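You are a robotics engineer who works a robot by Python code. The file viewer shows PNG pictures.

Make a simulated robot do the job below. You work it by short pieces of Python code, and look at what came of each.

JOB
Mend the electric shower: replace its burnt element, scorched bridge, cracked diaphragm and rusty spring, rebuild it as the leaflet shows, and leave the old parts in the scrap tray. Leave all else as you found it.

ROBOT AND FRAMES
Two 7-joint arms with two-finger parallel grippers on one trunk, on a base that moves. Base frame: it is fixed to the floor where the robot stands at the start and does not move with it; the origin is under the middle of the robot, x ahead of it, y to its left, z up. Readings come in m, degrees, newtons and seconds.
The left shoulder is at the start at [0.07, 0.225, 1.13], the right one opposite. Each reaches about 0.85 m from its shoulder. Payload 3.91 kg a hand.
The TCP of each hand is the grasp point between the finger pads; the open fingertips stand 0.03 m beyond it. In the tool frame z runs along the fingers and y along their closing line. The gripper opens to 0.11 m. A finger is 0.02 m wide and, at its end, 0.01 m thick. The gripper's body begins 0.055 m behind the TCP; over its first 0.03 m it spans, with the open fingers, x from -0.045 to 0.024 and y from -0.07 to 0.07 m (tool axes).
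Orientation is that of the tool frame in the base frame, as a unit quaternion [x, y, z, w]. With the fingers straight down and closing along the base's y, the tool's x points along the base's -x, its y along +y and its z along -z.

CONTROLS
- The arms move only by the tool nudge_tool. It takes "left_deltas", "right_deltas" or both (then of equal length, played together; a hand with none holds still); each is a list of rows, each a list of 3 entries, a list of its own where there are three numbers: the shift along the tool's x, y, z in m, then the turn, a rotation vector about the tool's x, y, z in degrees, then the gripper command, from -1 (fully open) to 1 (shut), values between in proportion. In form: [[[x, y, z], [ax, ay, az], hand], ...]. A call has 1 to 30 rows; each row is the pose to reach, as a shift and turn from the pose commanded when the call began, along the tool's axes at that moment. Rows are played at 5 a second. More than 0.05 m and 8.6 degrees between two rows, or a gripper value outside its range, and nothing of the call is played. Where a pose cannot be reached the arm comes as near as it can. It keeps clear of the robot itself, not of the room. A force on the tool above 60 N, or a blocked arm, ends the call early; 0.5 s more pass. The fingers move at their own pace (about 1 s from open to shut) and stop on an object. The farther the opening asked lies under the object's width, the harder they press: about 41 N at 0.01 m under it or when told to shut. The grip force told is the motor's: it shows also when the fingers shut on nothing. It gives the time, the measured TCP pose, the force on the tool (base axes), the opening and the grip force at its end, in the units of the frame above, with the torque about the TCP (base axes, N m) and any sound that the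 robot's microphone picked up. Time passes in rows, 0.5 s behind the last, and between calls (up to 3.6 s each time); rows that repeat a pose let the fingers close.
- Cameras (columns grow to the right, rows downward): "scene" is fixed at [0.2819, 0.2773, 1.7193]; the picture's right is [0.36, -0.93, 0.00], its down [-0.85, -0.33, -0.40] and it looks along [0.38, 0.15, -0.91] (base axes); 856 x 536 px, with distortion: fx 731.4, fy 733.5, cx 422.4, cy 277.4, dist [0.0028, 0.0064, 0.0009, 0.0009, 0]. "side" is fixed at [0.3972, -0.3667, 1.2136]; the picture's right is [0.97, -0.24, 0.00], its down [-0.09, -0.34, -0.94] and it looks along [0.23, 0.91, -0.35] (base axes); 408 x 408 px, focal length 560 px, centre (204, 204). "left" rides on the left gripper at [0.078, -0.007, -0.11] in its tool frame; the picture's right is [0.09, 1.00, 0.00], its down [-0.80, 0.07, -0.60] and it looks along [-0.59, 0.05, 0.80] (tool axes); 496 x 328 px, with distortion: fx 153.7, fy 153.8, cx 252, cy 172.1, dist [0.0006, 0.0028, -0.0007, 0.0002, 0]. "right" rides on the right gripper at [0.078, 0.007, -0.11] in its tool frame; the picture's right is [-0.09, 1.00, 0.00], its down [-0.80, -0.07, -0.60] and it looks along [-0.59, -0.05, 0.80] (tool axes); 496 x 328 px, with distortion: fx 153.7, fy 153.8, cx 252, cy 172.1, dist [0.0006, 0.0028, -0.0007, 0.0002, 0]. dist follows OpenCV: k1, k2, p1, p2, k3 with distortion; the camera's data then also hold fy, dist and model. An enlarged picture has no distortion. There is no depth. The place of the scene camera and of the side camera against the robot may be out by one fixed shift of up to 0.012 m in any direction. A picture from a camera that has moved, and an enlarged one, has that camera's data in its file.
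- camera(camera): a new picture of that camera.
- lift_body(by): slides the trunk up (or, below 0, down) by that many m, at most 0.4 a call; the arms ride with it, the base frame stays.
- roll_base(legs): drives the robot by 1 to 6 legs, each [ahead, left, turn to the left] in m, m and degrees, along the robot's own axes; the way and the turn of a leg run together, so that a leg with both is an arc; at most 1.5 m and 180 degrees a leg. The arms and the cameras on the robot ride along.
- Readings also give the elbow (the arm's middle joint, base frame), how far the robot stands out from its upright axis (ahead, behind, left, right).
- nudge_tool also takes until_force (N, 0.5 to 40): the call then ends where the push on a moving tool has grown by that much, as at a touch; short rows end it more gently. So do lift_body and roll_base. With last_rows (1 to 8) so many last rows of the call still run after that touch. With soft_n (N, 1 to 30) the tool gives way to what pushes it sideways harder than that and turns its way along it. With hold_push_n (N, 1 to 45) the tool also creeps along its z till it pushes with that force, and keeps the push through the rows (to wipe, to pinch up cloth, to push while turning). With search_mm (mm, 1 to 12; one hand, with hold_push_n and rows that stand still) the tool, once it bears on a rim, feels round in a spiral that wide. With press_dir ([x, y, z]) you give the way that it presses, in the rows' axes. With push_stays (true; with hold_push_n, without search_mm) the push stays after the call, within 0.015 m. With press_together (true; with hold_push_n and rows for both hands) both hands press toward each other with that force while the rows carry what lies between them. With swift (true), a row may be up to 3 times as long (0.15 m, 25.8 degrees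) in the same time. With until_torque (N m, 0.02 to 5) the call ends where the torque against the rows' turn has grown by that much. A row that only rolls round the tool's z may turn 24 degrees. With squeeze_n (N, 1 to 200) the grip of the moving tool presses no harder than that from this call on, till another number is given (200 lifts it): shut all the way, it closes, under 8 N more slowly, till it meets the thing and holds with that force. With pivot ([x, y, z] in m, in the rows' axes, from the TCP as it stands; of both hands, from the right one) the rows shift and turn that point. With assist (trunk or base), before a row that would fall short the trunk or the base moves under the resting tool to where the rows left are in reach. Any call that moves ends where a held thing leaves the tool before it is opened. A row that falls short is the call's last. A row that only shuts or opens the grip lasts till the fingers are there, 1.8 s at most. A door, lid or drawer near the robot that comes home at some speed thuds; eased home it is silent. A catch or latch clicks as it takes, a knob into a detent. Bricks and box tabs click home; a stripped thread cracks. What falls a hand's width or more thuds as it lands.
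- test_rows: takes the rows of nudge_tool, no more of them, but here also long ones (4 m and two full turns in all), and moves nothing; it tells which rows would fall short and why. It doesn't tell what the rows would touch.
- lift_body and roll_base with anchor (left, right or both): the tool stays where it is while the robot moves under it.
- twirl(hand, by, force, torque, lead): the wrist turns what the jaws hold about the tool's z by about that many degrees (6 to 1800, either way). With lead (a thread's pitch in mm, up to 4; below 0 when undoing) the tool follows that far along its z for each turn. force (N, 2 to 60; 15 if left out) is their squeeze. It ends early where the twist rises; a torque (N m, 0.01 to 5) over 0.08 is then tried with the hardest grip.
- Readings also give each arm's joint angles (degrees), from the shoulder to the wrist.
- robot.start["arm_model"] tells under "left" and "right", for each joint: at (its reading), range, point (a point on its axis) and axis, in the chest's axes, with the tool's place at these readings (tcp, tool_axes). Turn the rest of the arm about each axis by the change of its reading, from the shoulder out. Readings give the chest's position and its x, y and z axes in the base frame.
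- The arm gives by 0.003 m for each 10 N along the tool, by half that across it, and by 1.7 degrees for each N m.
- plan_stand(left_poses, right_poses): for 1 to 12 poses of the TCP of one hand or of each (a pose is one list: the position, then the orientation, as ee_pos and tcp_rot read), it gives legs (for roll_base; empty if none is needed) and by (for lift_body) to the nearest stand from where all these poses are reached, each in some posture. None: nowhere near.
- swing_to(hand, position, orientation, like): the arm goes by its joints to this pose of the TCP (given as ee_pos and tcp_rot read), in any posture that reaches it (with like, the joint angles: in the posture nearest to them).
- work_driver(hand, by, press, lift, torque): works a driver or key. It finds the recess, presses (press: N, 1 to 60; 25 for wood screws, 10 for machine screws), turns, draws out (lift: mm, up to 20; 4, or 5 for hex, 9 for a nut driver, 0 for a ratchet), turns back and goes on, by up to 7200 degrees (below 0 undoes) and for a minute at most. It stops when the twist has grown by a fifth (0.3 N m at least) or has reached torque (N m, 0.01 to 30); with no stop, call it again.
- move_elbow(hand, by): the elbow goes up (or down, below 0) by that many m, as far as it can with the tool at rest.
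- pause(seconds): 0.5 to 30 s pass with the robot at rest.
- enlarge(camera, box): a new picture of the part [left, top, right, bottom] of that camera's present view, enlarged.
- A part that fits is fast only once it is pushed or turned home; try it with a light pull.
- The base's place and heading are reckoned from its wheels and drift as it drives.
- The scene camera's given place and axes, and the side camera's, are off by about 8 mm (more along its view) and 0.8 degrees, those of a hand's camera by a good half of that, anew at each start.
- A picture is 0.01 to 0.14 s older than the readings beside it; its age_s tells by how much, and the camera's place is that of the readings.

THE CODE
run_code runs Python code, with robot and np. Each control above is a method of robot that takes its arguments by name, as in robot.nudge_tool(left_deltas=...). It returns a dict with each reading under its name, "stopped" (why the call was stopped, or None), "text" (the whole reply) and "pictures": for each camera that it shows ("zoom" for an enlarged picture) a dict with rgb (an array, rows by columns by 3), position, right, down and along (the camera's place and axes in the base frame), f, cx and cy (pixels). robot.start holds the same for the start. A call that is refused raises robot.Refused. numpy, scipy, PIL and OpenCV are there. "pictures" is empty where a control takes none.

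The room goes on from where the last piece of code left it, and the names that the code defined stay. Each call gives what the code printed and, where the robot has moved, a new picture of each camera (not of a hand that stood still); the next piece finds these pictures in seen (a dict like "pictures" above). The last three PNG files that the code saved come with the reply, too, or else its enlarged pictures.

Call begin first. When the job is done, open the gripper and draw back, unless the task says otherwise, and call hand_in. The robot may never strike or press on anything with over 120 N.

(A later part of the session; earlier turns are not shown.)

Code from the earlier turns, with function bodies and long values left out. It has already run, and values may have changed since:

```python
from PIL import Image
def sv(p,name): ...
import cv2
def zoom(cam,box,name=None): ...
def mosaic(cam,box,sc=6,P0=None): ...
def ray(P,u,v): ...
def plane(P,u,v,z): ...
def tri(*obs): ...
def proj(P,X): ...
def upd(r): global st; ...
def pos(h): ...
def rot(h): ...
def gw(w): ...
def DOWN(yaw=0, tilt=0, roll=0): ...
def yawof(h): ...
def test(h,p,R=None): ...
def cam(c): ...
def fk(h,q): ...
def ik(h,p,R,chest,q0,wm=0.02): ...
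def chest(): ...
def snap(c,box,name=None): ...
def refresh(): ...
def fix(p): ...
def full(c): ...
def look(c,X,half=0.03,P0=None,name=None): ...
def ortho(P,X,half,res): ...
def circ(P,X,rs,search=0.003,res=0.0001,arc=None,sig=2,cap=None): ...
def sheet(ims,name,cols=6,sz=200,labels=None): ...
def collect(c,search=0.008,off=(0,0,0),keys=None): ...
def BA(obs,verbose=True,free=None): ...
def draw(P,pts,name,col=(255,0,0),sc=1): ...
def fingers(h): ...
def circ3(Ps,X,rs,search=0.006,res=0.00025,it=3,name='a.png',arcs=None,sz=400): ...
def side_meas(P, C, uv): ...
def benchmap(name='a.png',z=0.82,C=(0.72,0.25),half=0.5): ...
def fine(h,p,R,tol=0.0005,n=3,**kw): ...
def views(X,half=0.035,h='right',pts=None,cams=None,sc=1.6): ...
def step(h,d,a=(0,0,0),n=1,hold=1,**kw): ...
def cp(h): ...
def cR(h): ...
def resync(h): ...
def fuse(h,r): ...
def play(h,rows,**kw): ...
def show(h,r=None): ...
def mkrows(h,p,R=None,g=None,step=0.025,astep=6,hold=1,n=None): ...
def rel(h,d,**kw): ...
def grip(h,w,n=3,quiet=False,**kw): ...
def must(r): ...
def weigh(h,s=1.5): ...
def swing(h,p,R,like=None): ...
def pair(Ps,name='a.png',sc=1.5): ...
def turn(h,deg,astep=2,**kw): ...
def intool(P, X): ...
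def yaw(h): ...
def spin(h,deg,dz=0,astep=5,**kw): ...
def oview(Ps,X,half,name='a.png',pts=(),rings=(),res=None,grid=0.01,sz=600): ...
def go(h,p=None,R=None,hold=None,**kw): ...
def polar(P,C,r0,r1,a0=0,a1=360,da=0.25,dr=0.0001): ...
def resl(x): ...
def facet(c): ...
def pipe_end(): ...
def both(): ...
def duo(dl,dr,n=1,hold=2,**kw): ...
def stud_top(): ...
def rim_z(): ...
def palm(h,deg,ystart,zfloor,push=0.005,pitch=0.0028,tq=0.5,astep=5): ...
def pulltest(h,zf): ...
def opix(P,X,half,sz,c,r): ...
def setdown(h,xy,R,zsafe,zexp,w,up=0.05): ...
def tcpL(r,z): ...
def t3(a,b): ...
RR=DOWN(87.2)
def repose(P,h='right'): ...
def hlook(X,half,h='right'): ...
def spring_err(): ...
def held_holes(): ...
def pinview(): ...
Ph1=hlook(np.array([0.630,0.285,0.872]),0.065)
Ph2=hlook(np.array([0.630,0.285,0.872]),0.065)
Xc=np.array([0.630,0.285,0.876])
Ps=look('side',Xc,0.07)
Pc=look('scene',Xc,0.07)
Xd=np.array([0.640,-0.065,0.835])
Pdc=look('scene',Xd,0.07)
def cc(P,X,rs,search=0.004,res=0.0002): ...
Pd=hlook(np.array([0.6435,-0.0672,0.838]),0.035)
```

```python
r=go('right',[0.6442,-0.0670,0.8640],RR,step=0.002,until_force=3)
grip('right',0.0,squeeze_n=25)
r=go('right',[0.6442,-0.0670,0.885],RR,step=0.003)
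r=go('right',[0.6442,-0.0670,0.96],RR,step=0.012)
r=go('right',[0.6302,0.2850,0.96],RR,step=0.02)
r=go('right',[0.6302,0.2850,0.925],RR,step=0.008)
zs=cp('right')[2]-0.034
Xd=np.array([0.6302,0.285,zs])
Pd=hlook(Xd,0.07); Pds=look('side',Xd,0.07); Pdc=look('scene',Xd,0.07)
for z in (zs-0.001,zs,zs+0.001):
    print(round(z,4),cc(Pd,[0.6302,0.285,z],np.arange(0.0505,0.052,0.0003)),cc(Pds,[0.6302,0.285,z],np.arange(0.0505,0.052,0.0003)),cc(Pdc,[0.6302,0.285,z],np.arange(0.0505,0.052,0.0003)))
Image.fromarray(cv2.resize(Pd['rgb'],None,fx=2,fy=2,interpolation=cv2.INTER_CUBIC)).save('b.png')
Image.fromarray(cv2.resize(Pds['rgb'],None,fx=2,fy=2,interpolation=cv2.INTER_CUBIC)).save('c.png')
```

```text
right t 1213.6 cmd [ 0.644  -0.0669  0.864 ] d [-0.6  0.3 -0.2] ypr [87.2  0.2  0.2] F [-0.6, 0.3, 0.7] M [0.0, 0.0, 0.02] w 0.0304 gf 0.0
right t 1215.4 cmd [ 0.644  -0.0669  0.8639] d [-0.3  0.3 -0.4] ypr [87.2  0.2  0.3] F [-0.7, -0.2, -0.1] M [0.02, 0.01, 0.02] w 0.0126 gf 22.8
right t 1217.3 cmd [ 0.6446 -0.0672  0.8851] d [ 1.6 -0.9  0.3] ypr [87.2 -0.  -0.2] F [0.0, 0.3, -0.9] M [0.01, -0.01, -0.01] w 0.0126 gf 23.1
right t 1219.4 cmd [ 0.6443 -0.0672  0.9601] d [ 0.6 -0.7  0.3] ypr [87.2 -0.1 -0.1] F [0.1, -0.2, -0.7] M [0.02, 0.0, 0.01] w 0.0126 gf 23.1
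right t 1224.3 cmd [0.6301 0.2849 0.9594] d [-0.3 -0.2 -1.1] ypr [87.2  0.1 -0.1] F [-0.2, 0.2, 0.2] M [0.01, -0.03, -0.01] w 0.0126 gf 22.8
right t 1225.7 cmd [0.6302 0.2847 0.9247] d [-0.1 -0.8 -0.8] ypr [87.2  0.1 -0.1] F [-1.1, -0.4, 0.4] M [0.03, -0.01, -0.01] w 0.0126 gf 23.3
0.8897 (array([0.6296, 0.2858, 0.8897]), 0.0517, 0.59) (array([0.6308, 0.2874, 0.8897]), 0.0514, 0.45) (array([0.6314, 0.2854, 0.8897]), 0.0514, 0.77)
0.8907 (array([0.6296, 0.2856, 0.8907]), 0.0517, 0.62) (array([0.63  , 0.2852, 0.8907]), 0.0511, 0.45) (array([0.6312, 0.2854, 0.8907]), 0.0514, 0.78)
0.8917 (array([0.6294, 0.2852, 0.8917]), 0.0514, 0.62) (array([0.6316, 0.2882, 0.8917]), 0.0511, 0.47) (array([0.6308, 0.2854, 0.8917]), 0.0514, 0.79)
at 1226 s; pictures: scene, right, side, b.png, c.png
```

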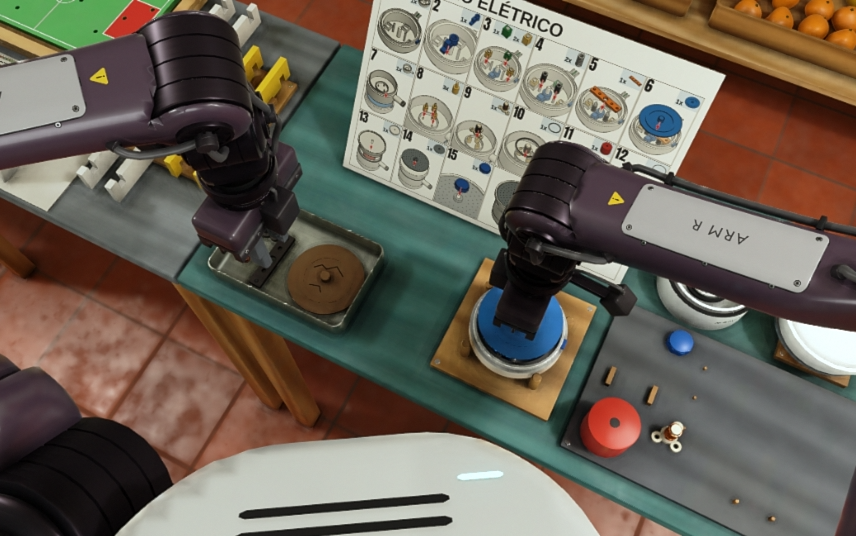

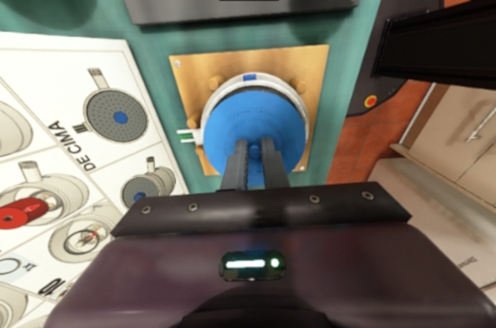

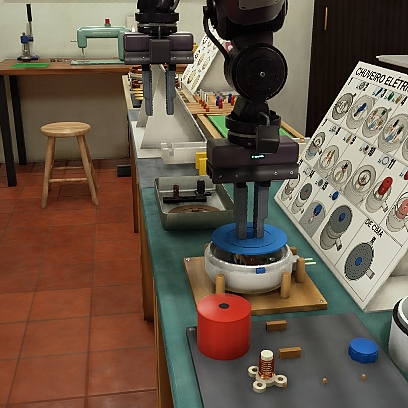

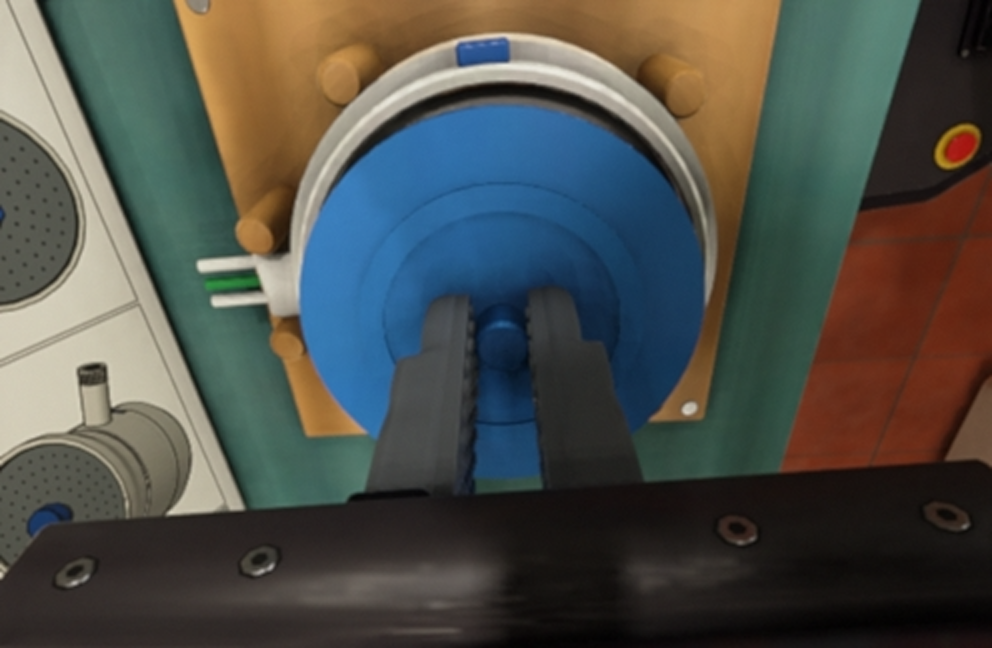

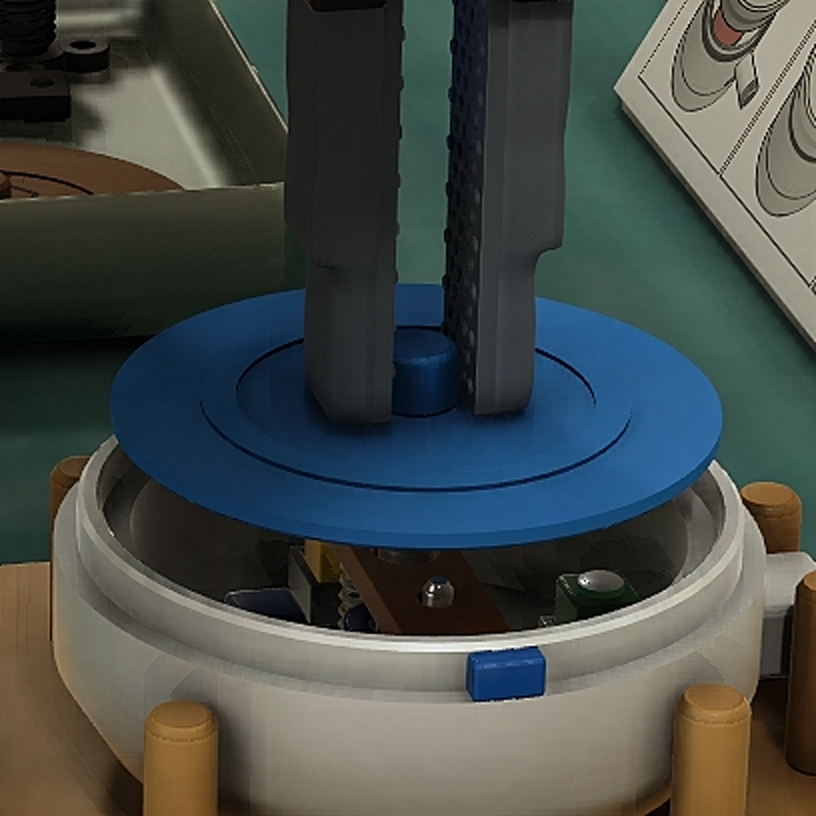

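```python
r=go('right',[0.6298,0.2845,0.915],RR,step=0.003,until_force=3)
r=go('right',[0.6298,0.2845,0.9075],RR,step=0.0007,until_force=3)
print(weigh('right',1))
r=go('right',[0.6298,0.2845,0.9050],RR,step=0.0004,until_force=3)
print(weigh('right',1))
Xd=np.array([0.6302,0.285,0.8725])
Pd=hlook(Xd,0.07); Pds=look('side',Xd,0.07)
Image.fromarray(cv2.resize(Pd['rgb'],None,fx=2,fy=2,interpolation=cv2.INTER_CUBIC)).save('b.png')
Image.fromarray(cv2.resize(Pds['rgb'],None,fx=2,fy=2,interpolation=cv2.INTER_CUBIC)).save('c.png')
```

```text
right t 1226.9 cmd [0.6302 0.2846 0.9155] d [1.5 0.2 2. ] ypr [87.2  0.1 -0.1] F [0.2, 0.2, 0.1] M [0.03, -0.03, 0.01] w 0.0126 gf 23.0
right t 1229.6 cmd [0.63   0.2845 0.9078] d [0.7 0.2 1. ] ypr [87.2  0.1 -0.1] F [-0.9, 0.2, -0.6] M [0.0, -0.01, 0.01] w 0.0126 gf 23.2
right t 1230.6 cmd [0.63   0.2845 0.9078] d [0.7 0.2 1. ] ypr [87.2  0.1 -0.1] F [0.1, -0.1, -0.9] M [0.0, -0.01, 0.02] w 0.0126 gf 22.9
[ 0.1 -0.1 -0.9]
right t 1232.8 cmd [0.6298 0.2845 0.9056] d [ 0.6 -0.  -0. ] ypr [87.2  0.1 -0.1] F [0.0, 0.4, 0.3] M [0.0, 0.0, -0.04] w 0.0126 gf 23.0
   > stopped in row 8 (right hand): the force on the tool changed by as much as was asked; the commanded pose now lies on the row's line, as far along as the tool got
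right t 1233.8 cmd [0.6298 0.2845 0.9056] d [0.7 0.1 0.1] ypr [87.2  0.1 -0.1] F [-0.7, -0.1, 0.5] M [-0.03, 0.0, -0.03] w 0.0126 gf 23.2
[-0.7 -0.1  0.5]
at 1234 s; pictures: scene, right, side, b.png, c.png
```

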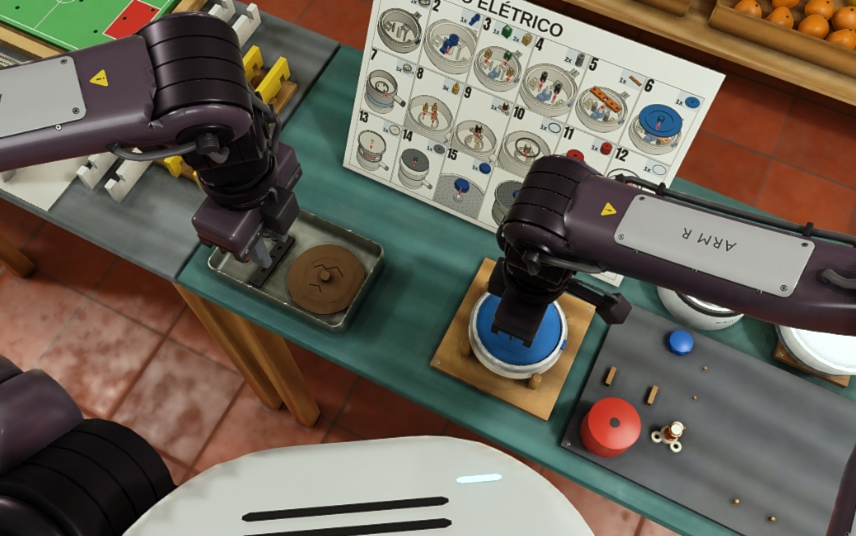

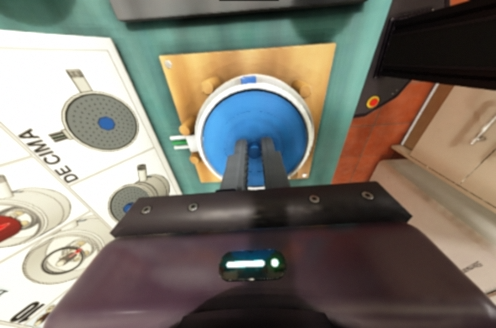

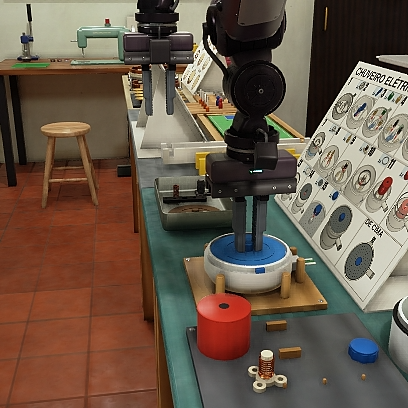

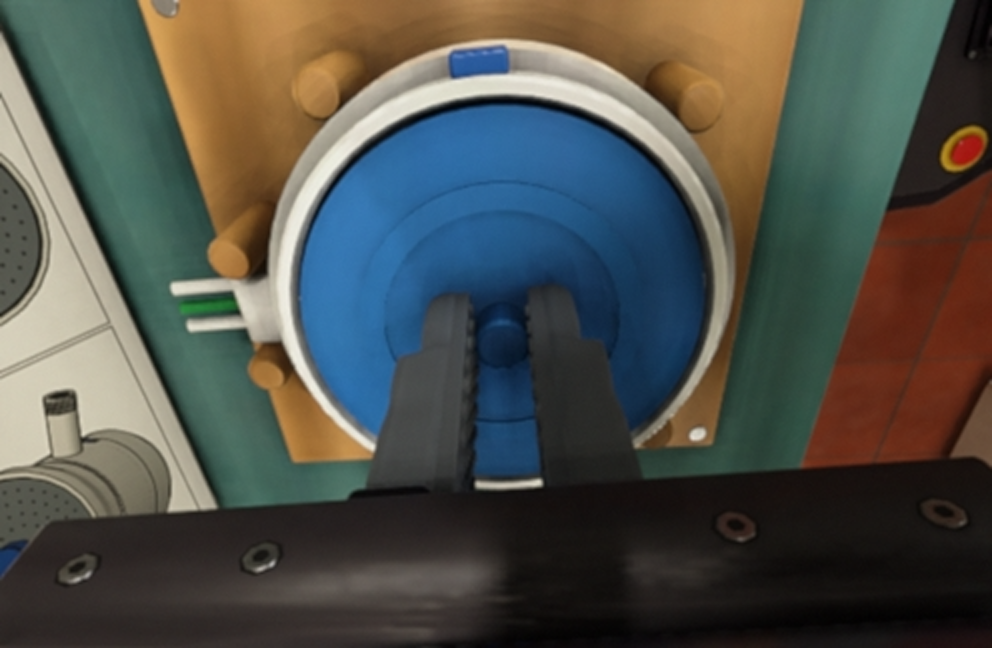

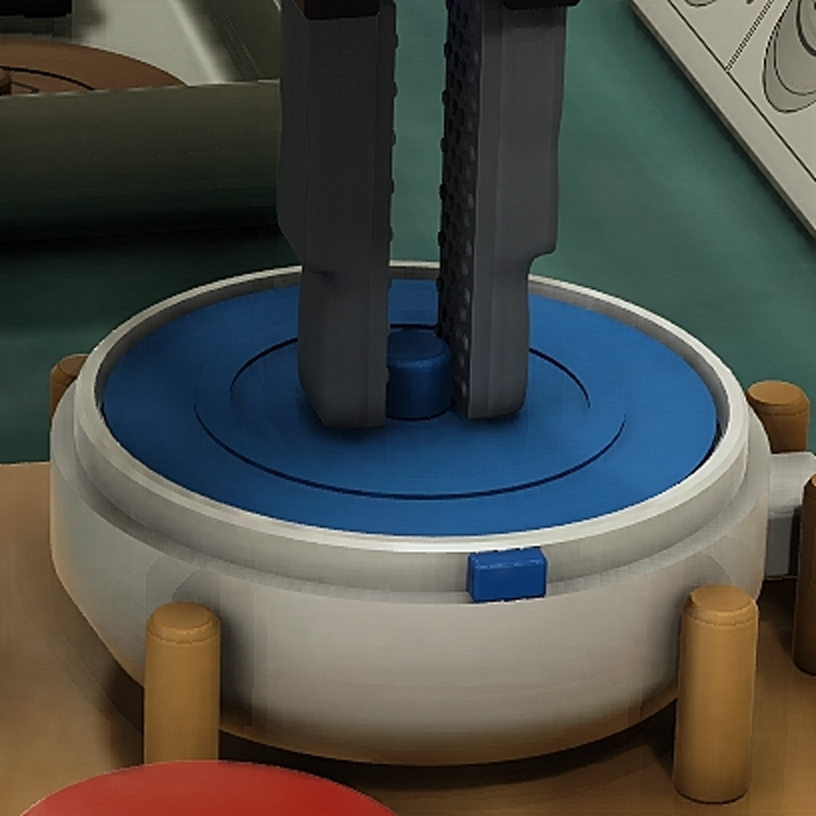

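```python
r=go('right',[0.6298,0.2845,0.9040],RR,step=0.0004,until_force=5)
print(weigh('right',1))
r=go('right',[0.6298,0.2845,0.9056],RR,step=0.001)
grip('right',0.034)
r=go('right',[0.6298,0.2845,0.93],RR,step=0.005)
Pd=hlook(Xd,0.07)
r=go('right',[0.66,0.22,1.0],RR,step=0.02)
r=go('right',[0.7972,0.0748,1.0],DOWN(130.5),step=0.025,w=0.07)
Pds=look('side',Xd,0.07); Pdc=look('scene',Xd,0.07)
for z in (0.8825,0.8835):
    print(z,cc(Pd,[0.6302,0.285,z],[0.006,0.0063,0.0066,0.007]),cc(Pds,[0.6302,0.285,z],[0.006,0.0063,0.0066,0.007]),cc(Pdc,[0.6302,0.285,z],[0.006,0.0063,0.0066,0.007]))
Image.fromarray(cv2.resize(Pdc['rgb'],None,fx=2,fy=2,interpolation=cv2.INTER_CUBIC)).save('b.png')
Image.fromarray(cv2.resize(Pds['rgb'],None,fx=2,fy=2,interpolation=cv2.INTER_CUBIC)).save('c.png')
```

```text
right t 1235.2 cmd [0.6298 0.2845 0.904 ] d [0.8 0.1 1.5] ypr [87.2  0.1 -0.1] F [1.9, -0.5, 2.8] M [-0.05, 0.06, 0.06] w 0.0126 gf 23.6
right t 1236.2 cmd [0.6298 0.2845 0.904 ] d [0.5 0.2 1.5] ypr [87.2  0.1 -0.1] F [1.6, -0.2, 2.3] M [-0.05, 0.04, -0.01] w 0.0126 gf 23.1
[ 1.6 -0.2  2.3]
right t 1237.2 cmd [0.6299 0.2846 0.9056] d [0.3 0.3 0. ] ypr [87.2  0.1 -0.1] F [0.3, -0.7, -0.2] M [0.02, -0.02, 0.0] w 0.0126 gf 22.5
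right t 1238.4 cmd [0.6301 0.2846 0.9057] d [0.7 0.1 0.3] ypr [87.2  0.1 -0.1] F [-0.4, 0.6, -0.3] M [-0.01, 0.02, 0.01] w 0.0338 gf 0.2
right t 1239.7 cmd [0.6297 0.2847 0.9306] d [-0.6  0.9  2.3] ypr [87.1  0.1 -0.1] F [1.1, 0.2, 0.2] M [0.0, -0.01, 0.0] w 0.0338 gf 0.0
right t 1241.4 cmd [0.6599 0.2199 1.0004] d [-0.3 -0.5  1.4] ypr [87.1  0.1 -0.1] F [1.0, 0.1, -0.3] M [0.03, -0.02, 0.0] w 0.0338 gf 0.0
right t 1244.5 cmd [0.7976 0.0752 0.9998] d [ 0.8  0.8 -0.3] ypr [130.5   0.3   0.1] F [0.1, 0.0, 0.3] M [0.0, -0.01, 0.0] w 0.0696 gf 0.0
0.8825 (array([0.63  , 0.2846, 0.8825]), 0.0066, 0.51) (array([0.6302, 0.2872, 0.8825]), 0.007, 0.47) (array([0.6304, 0.2856, 0.8825]), 0.007, 0.49)
0.8835 (array([0.63  , 0.2838, 0.8835]), 0.0063, 0.51) (array([0.6294, 0.285 , 0.8835]), 0.007, 0.47) (array([0.6298, 0.2856, 0.8835]), 0.007, 0.49)
at 1245 s; pictures: scene, right, side, b.png, c.png
```

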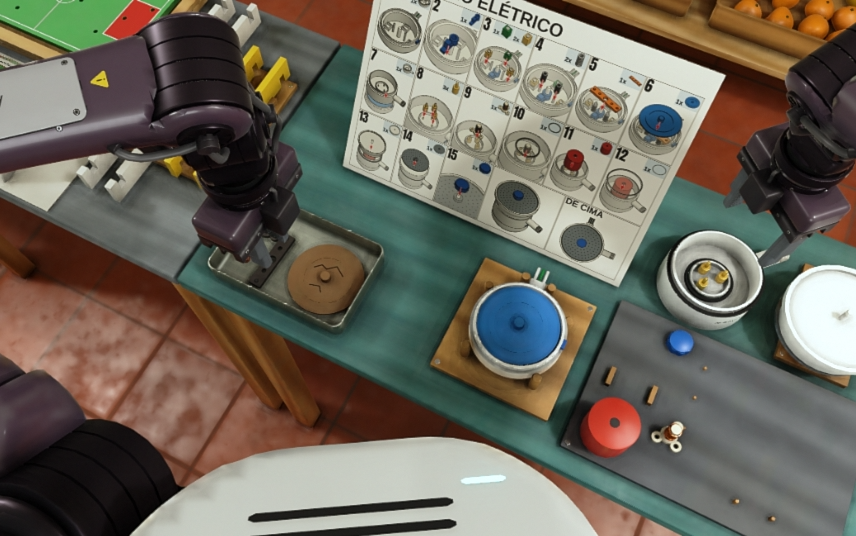

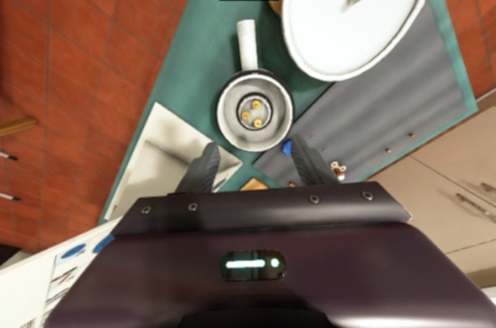

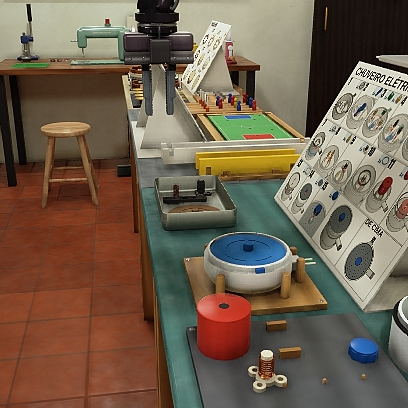

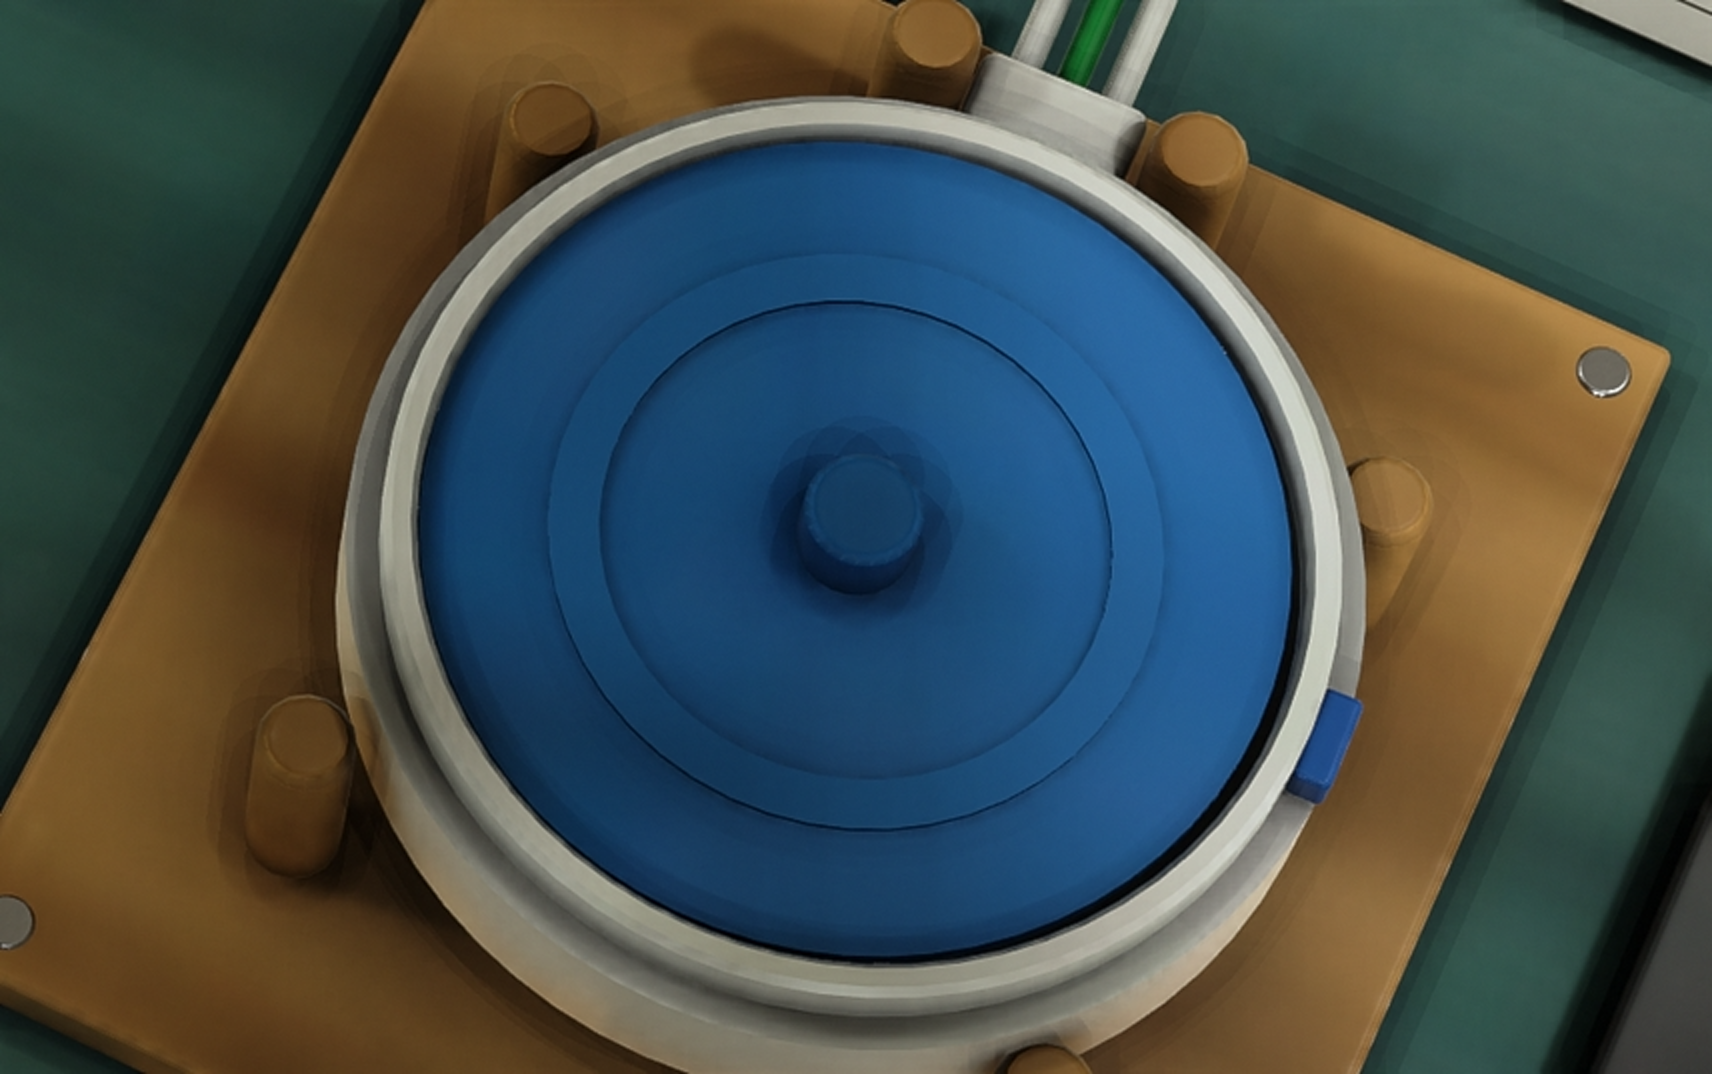

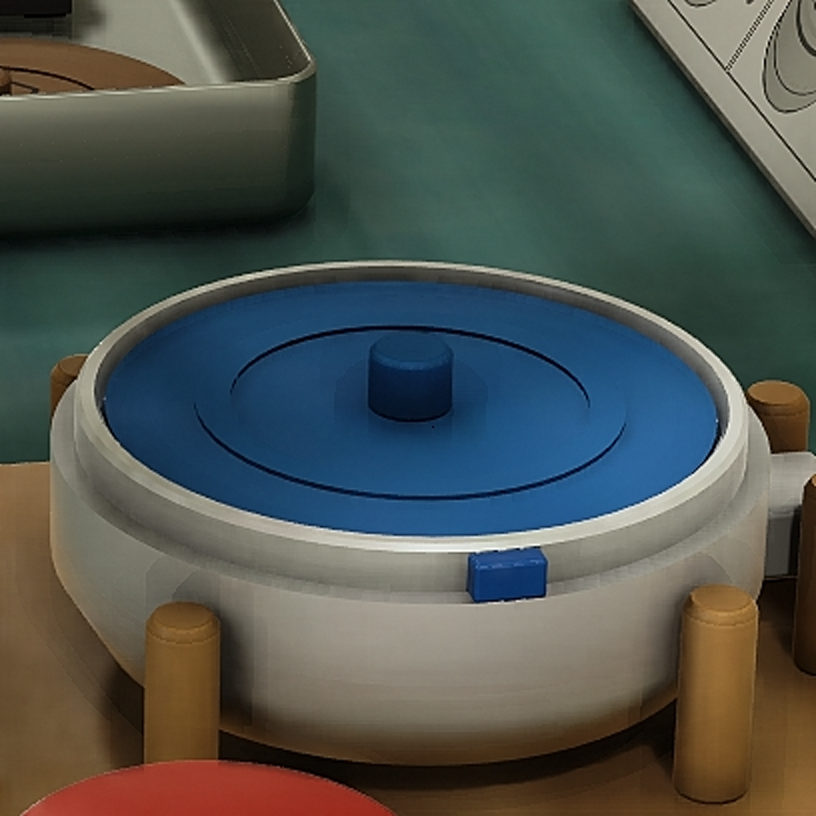

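```python
RB=DOWN(130.5)
r=go('right',[0.7972,0.0748,0.93],RB,step=0.015)
Xb=np.array([0.7972,0.0748,0.873])
Pb=hlook(Xb,0.075); Pbc=look('scene',Xb,0.075)
for z in (0.872,0.873,0.874):
    print(z,cc(Pb,[0.7972,0.0748,z],[0.0525,0.053,0.0535,0.054]),cc(Pbc,[0.7972,0.0748,z],[0.0525,0.053,0.0535,0.054]))
oview([Pb,Pbc],Xb,0.075,name='a.png',sz=600,rings=[(Xb,0.053)])
```

```text
right t 1246.2 cmd [0.7975 0.0748 0.9298] d [ 1.   0.  -0.6] ypr [130.5  -0.1  -0.2] F [0.0, 0.9, -0.7] M [0.0, -0.01, -0.05] w 0.0696 gf 0.1
0.872 (array([0.7942, 0.0742, 0.872 ]), 0.0535, 0.67) (array([0.796 , 0.0754, 0.872 ]), 0.053, 0.79)
0.873 (array([0.7938, 0.075 , 0.873 ]), 0.054, 0.73) (array([0.7954, 0.0756, 0.873 ]), 0.053, 0.81)
0.874 (array([0.7944, 0.0748, 0.874 ]), 0.054, 0.79) (array([0.7948, 0.0758, 0.874 ]), 0.053, 0.82)
at 1246 s; pictures: scene, right, side, a.png
```

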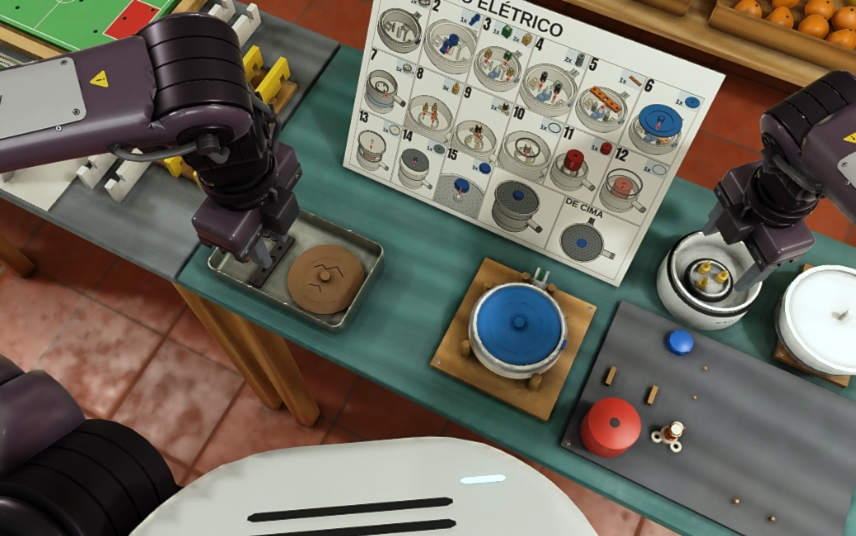

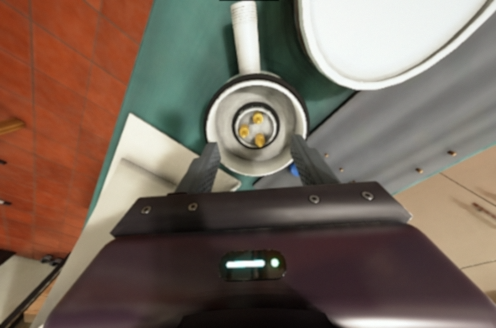

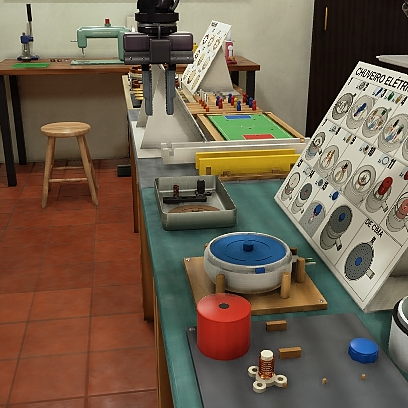

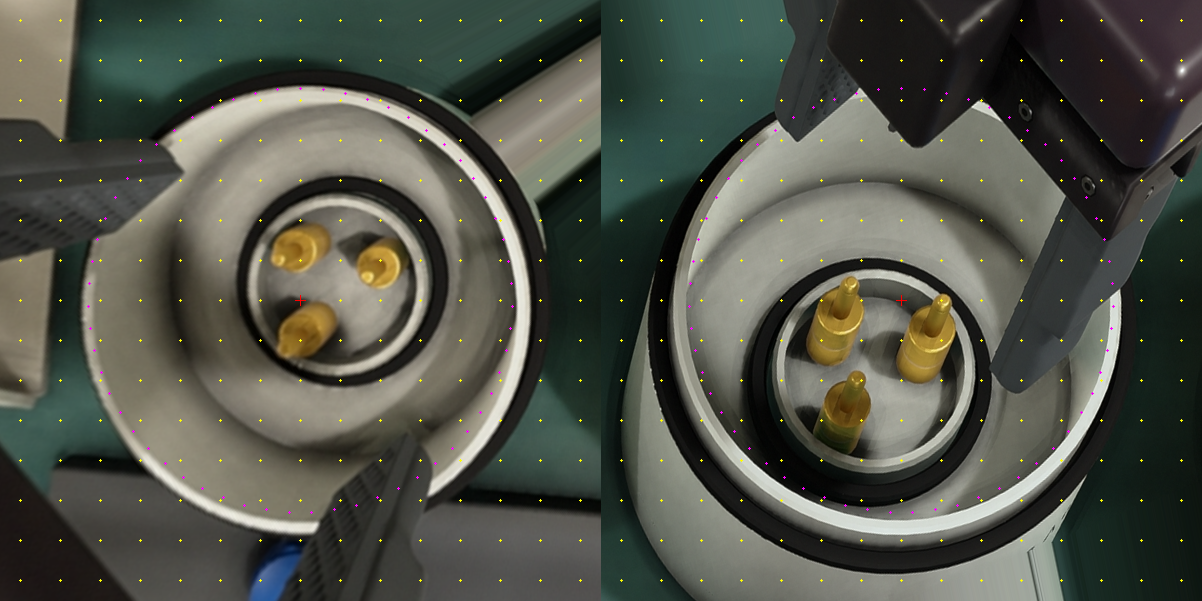

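```python
r=go('right',[0.7955,0.0753,0.910],RB,step=0.005,until_force=4)
r=go('right',[0.7955,0.0753,0.8787],RB,step=0.003,until_force=4)
print(r['stopped'])
Pb=hlook(Xb,0.07)
Image.fromarray(cv2.resize(Pb['rgb'],None,fx=2,fy=2,interpolation=cv2.INTER_CUBIC)).save('b.png')
```

```text
right t 1247.6 cmd [0.7953 0.0752 0.9097] d [-0.6 -0.2 -1.1] ypr [130.5  -0.2  -0.2] F [0.0, -0.2, -0.3] M [-0.01, -0.01, 0.05] w 0.0696 gf 0.0
right t 1250.4 cmd [0.7954 0.0755 0.8787] d [-0.2  0.6  0.1] ypr [130.5  -0.3  -0.1] F [-0.1, -0.4, 0.5] M [-0.01, -0.02, 0.0] w 0.0696 gf 0.0
None
at 1250 s; pictures: scene, right, side, b.png
```

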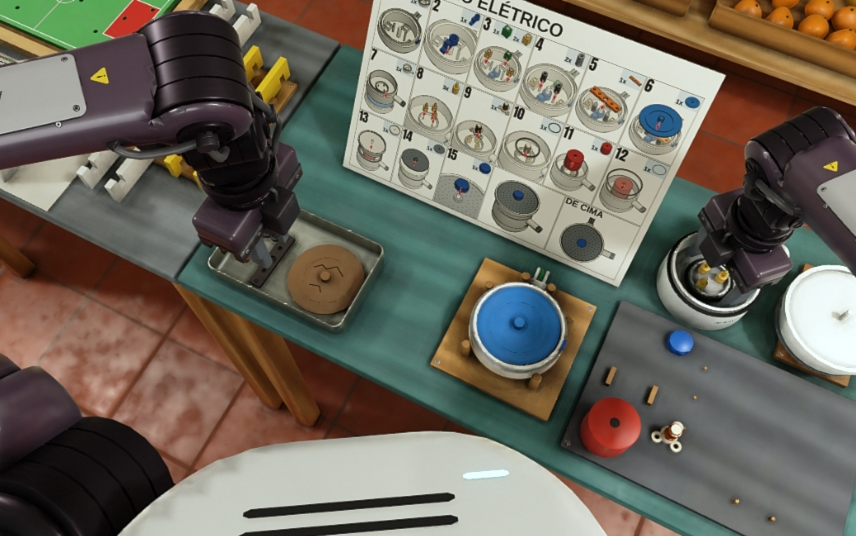

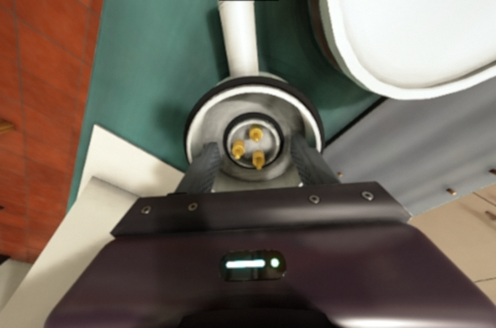

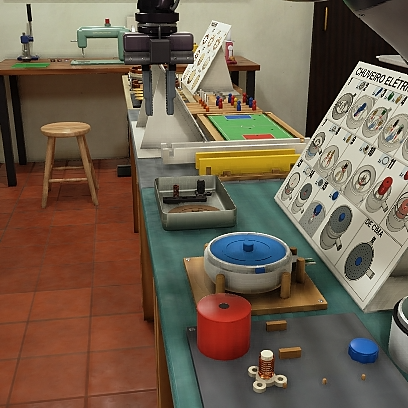

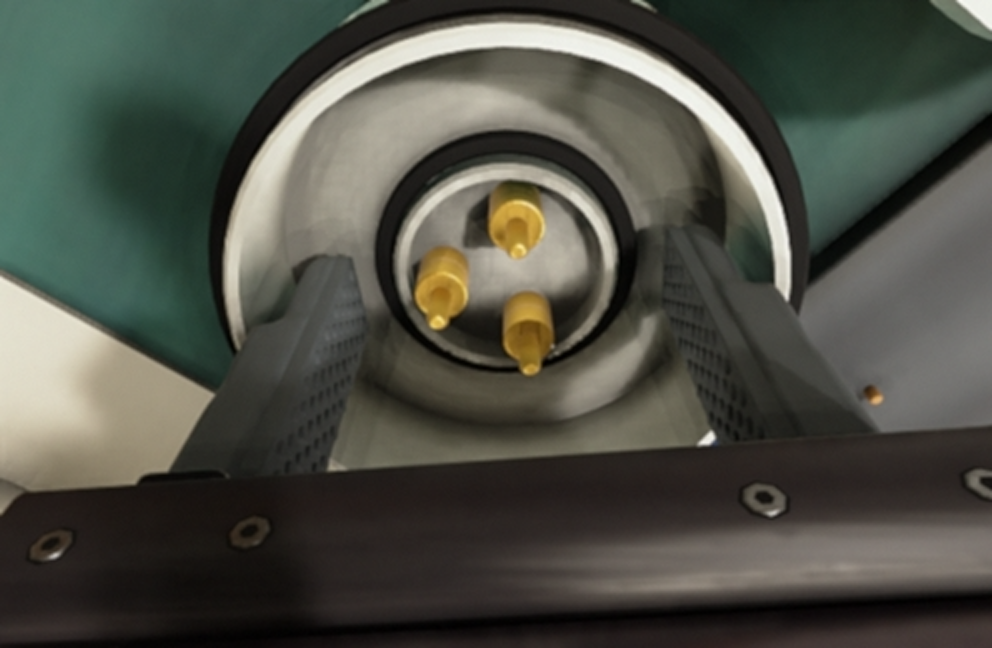

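```python
grip('right',0.080,squeeze_n=200)
grip('right',0.090)
grip('right',0.11)
r=go('right',[0.7955,0.0753,0.890],RB,step=0.002,w=0.11)
print(weigh('right',1))
Xb2=Xb+[0,0,0.0113]
Pb=hlook(Xb2,0.075); Pbc=look('scene',Xb2,0.075)
for z in (0.8833,0.8843,0.8853):
    print(z,cc(Pb,[0.7955,0.0753,z],[0.0525,0.053,0.0535,0.054]),cc(Pbc,[0.7955,0.0753,z],[0.0525,0.053,0.0535,0.054]))
```

```text
right t 1251.6 cmd [0.7954 0.0756 0.8787] d [-0.2  0.7 -0.2] ypr [130.5  -0.3  -0.1] F [-0.4, -0.1, 0.2] M [0.01, -0.01, 0.0] w 0.0797 gf 0.0
right t 1257.2 cmd [0.7953 0.0758 0.8787] d [-0.4  0.6  0. ] ypr [130.6  -0.1   0.3] F [-0.6, -0.2, -0.6] M [-0.03, 0.07, 0.02] w 0.0849 gf 0.1
right t 1263.5 cmd [0.7953 0.0759 0.8788] d [0.2 0.7 0.4] ypr [130.6  -0.2   0.2] F [-0.3, 0.2, -2.0] M [0.01, 0.02, 0.01] w 0.0859 gf 0.1
right t 1265.2 cmd [0.7955 0.0753 0.8897] d [ 0.   0.1 -1.3] ypr [130.5  -0.2   0.1] F [0.1, 0.0, -1.9] M [0.01, 0.01, 0.0] w 0.0859 gf 0.1
right t 1266.3 cmd [0.7955 0.0753 0.8897] d [ 0.1  0.4 -1.1] ypr [130.5  -0.2   0.1] F [0.7, 0.0, -2.2] M [0.02, 0.03, 0.01] w 0.0859 gf 0.2
[ 0.7  0.  -2.2]
0.8833 (array([0.7959, 0.0737, 0.8833]), 0.0535, 0.57) (array([0.7975, 0.0731, 0.8833]), 0.0535, 0.64)
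0.8843 (array([0.7961, 0.0731, 0.8843]), 0.053, 0.57) (array([0.7967, 0.0739, 0.8843]), 0.053, 0.64)
0.8853 (array([0.7983, 0.0713, 0.8853]), 0.054, 0.61) (array([0.7961, 0.0741, 0.8853]), 0.053, 0.64)
at 1267 s; pictures: scene, right, side, 1499_zoom.png, 1501_zoom.png
```

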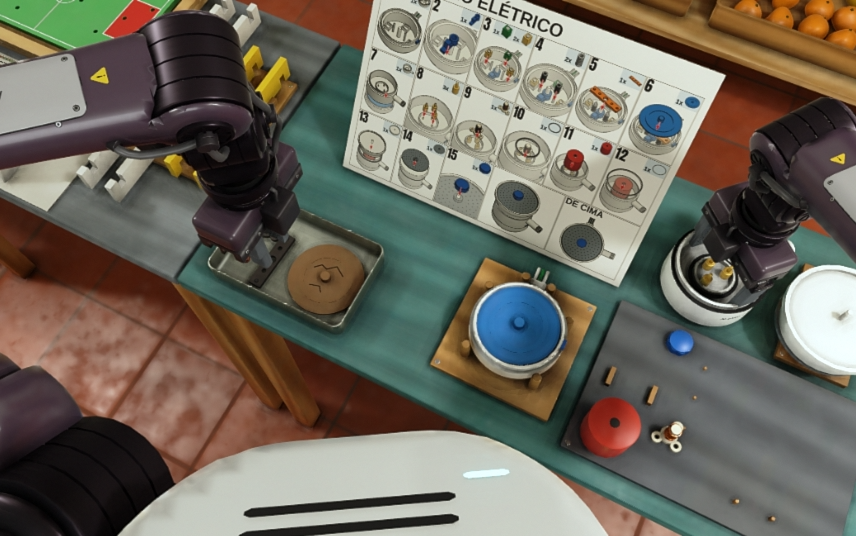

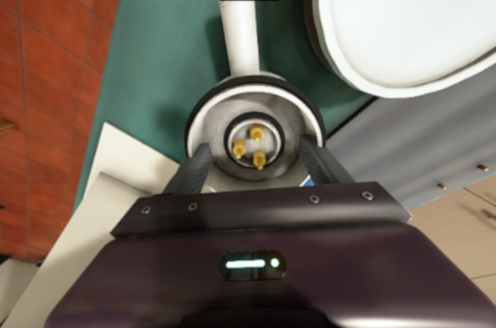

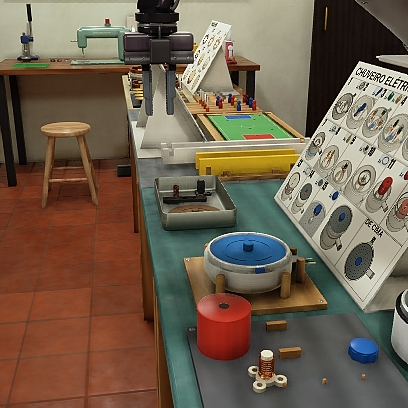

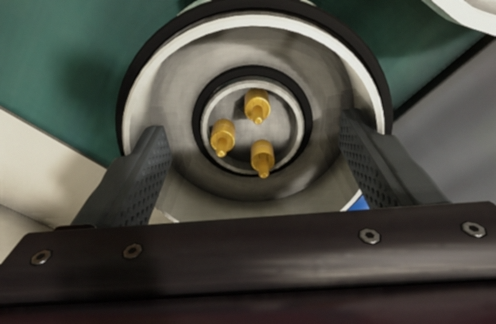

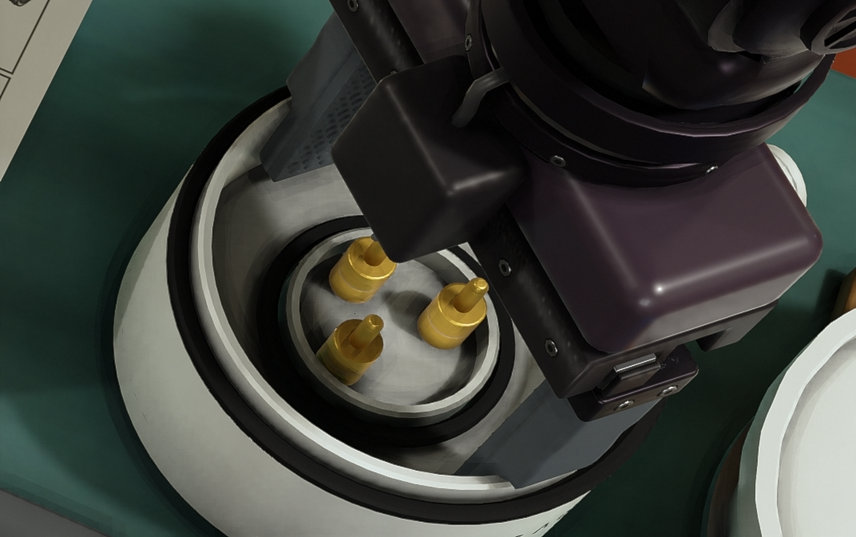

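```python
r=go('right',[0.7955,0.0753,0.975],RB,step=0.01,w=0.11)
r=go('right',[0.64,0.09,0.975],DOWN(87.2),step=0.012,astep=4,w=0.11)
r=go('right',[0.6302,0.2850,0.975],DOWN(87.2),step=0.015,w=0.11)
r=go('right',[0.6302,0.2850,0.952],DOWN(87.2),step=0.005,w=0.11)
Xs=np.array([0.6302,0.285,0.90])
Pds=look('side',Xs,0.085); Pdc=look('scene',Xs,0.085); Pb=hlook(Xs+[0,0,0.04],0.08)
Image.fromarray(cv2.resize(Pds['rgb'],None,fx=2.5,fy=2.5,interpolation=cv2.INTER_CUBIC)).save('c.png')
Image.fromarray(Pdc['rgb']).save('b.png')
```

```text
right t 1271.2 cmd [0.7955 0.0753 0.9745] d [ 0.  -0.1 -1.8] ypr [130.5  -0.2   0.1] F [-0.2, 0.7, -1.7] M [0.05, 0.02, -0.04] w 0.0859 gf 0.0
   !! estimate off [-3.7 -0.9  1.4]
right t 1274.9 cmd [0.6363 0.0891 0.9764] d [0. 0. 0.] ypr [87.   0.1 -0.4] F [-0.2, 0.0, -1.3] M [0.02, 0.01, 0.01] w 0.0859 gf 0.0
right t 1278.4 cmd [0.6312 0.2849 0.9748] d [ 1.  -0.1 -0.2] ypr [87.4 -0.1  0.1] F [-0.2, -0.3, -1.8] M [0.0, -0.02, -0.03] w 0.0859 gf 0.0
right t 1279.8 cmd [0.6304 0.2852 0.952 ] d [0.3 0.5 0. ] ypr [87.4  0.   0. ] F [-0.9, -0.1, -1.8] M [0.0, -0.01, 0.01] w 0.0859 gf 0.2
at 1281 s; pictures: scene, right, side, c.png, b.png
```

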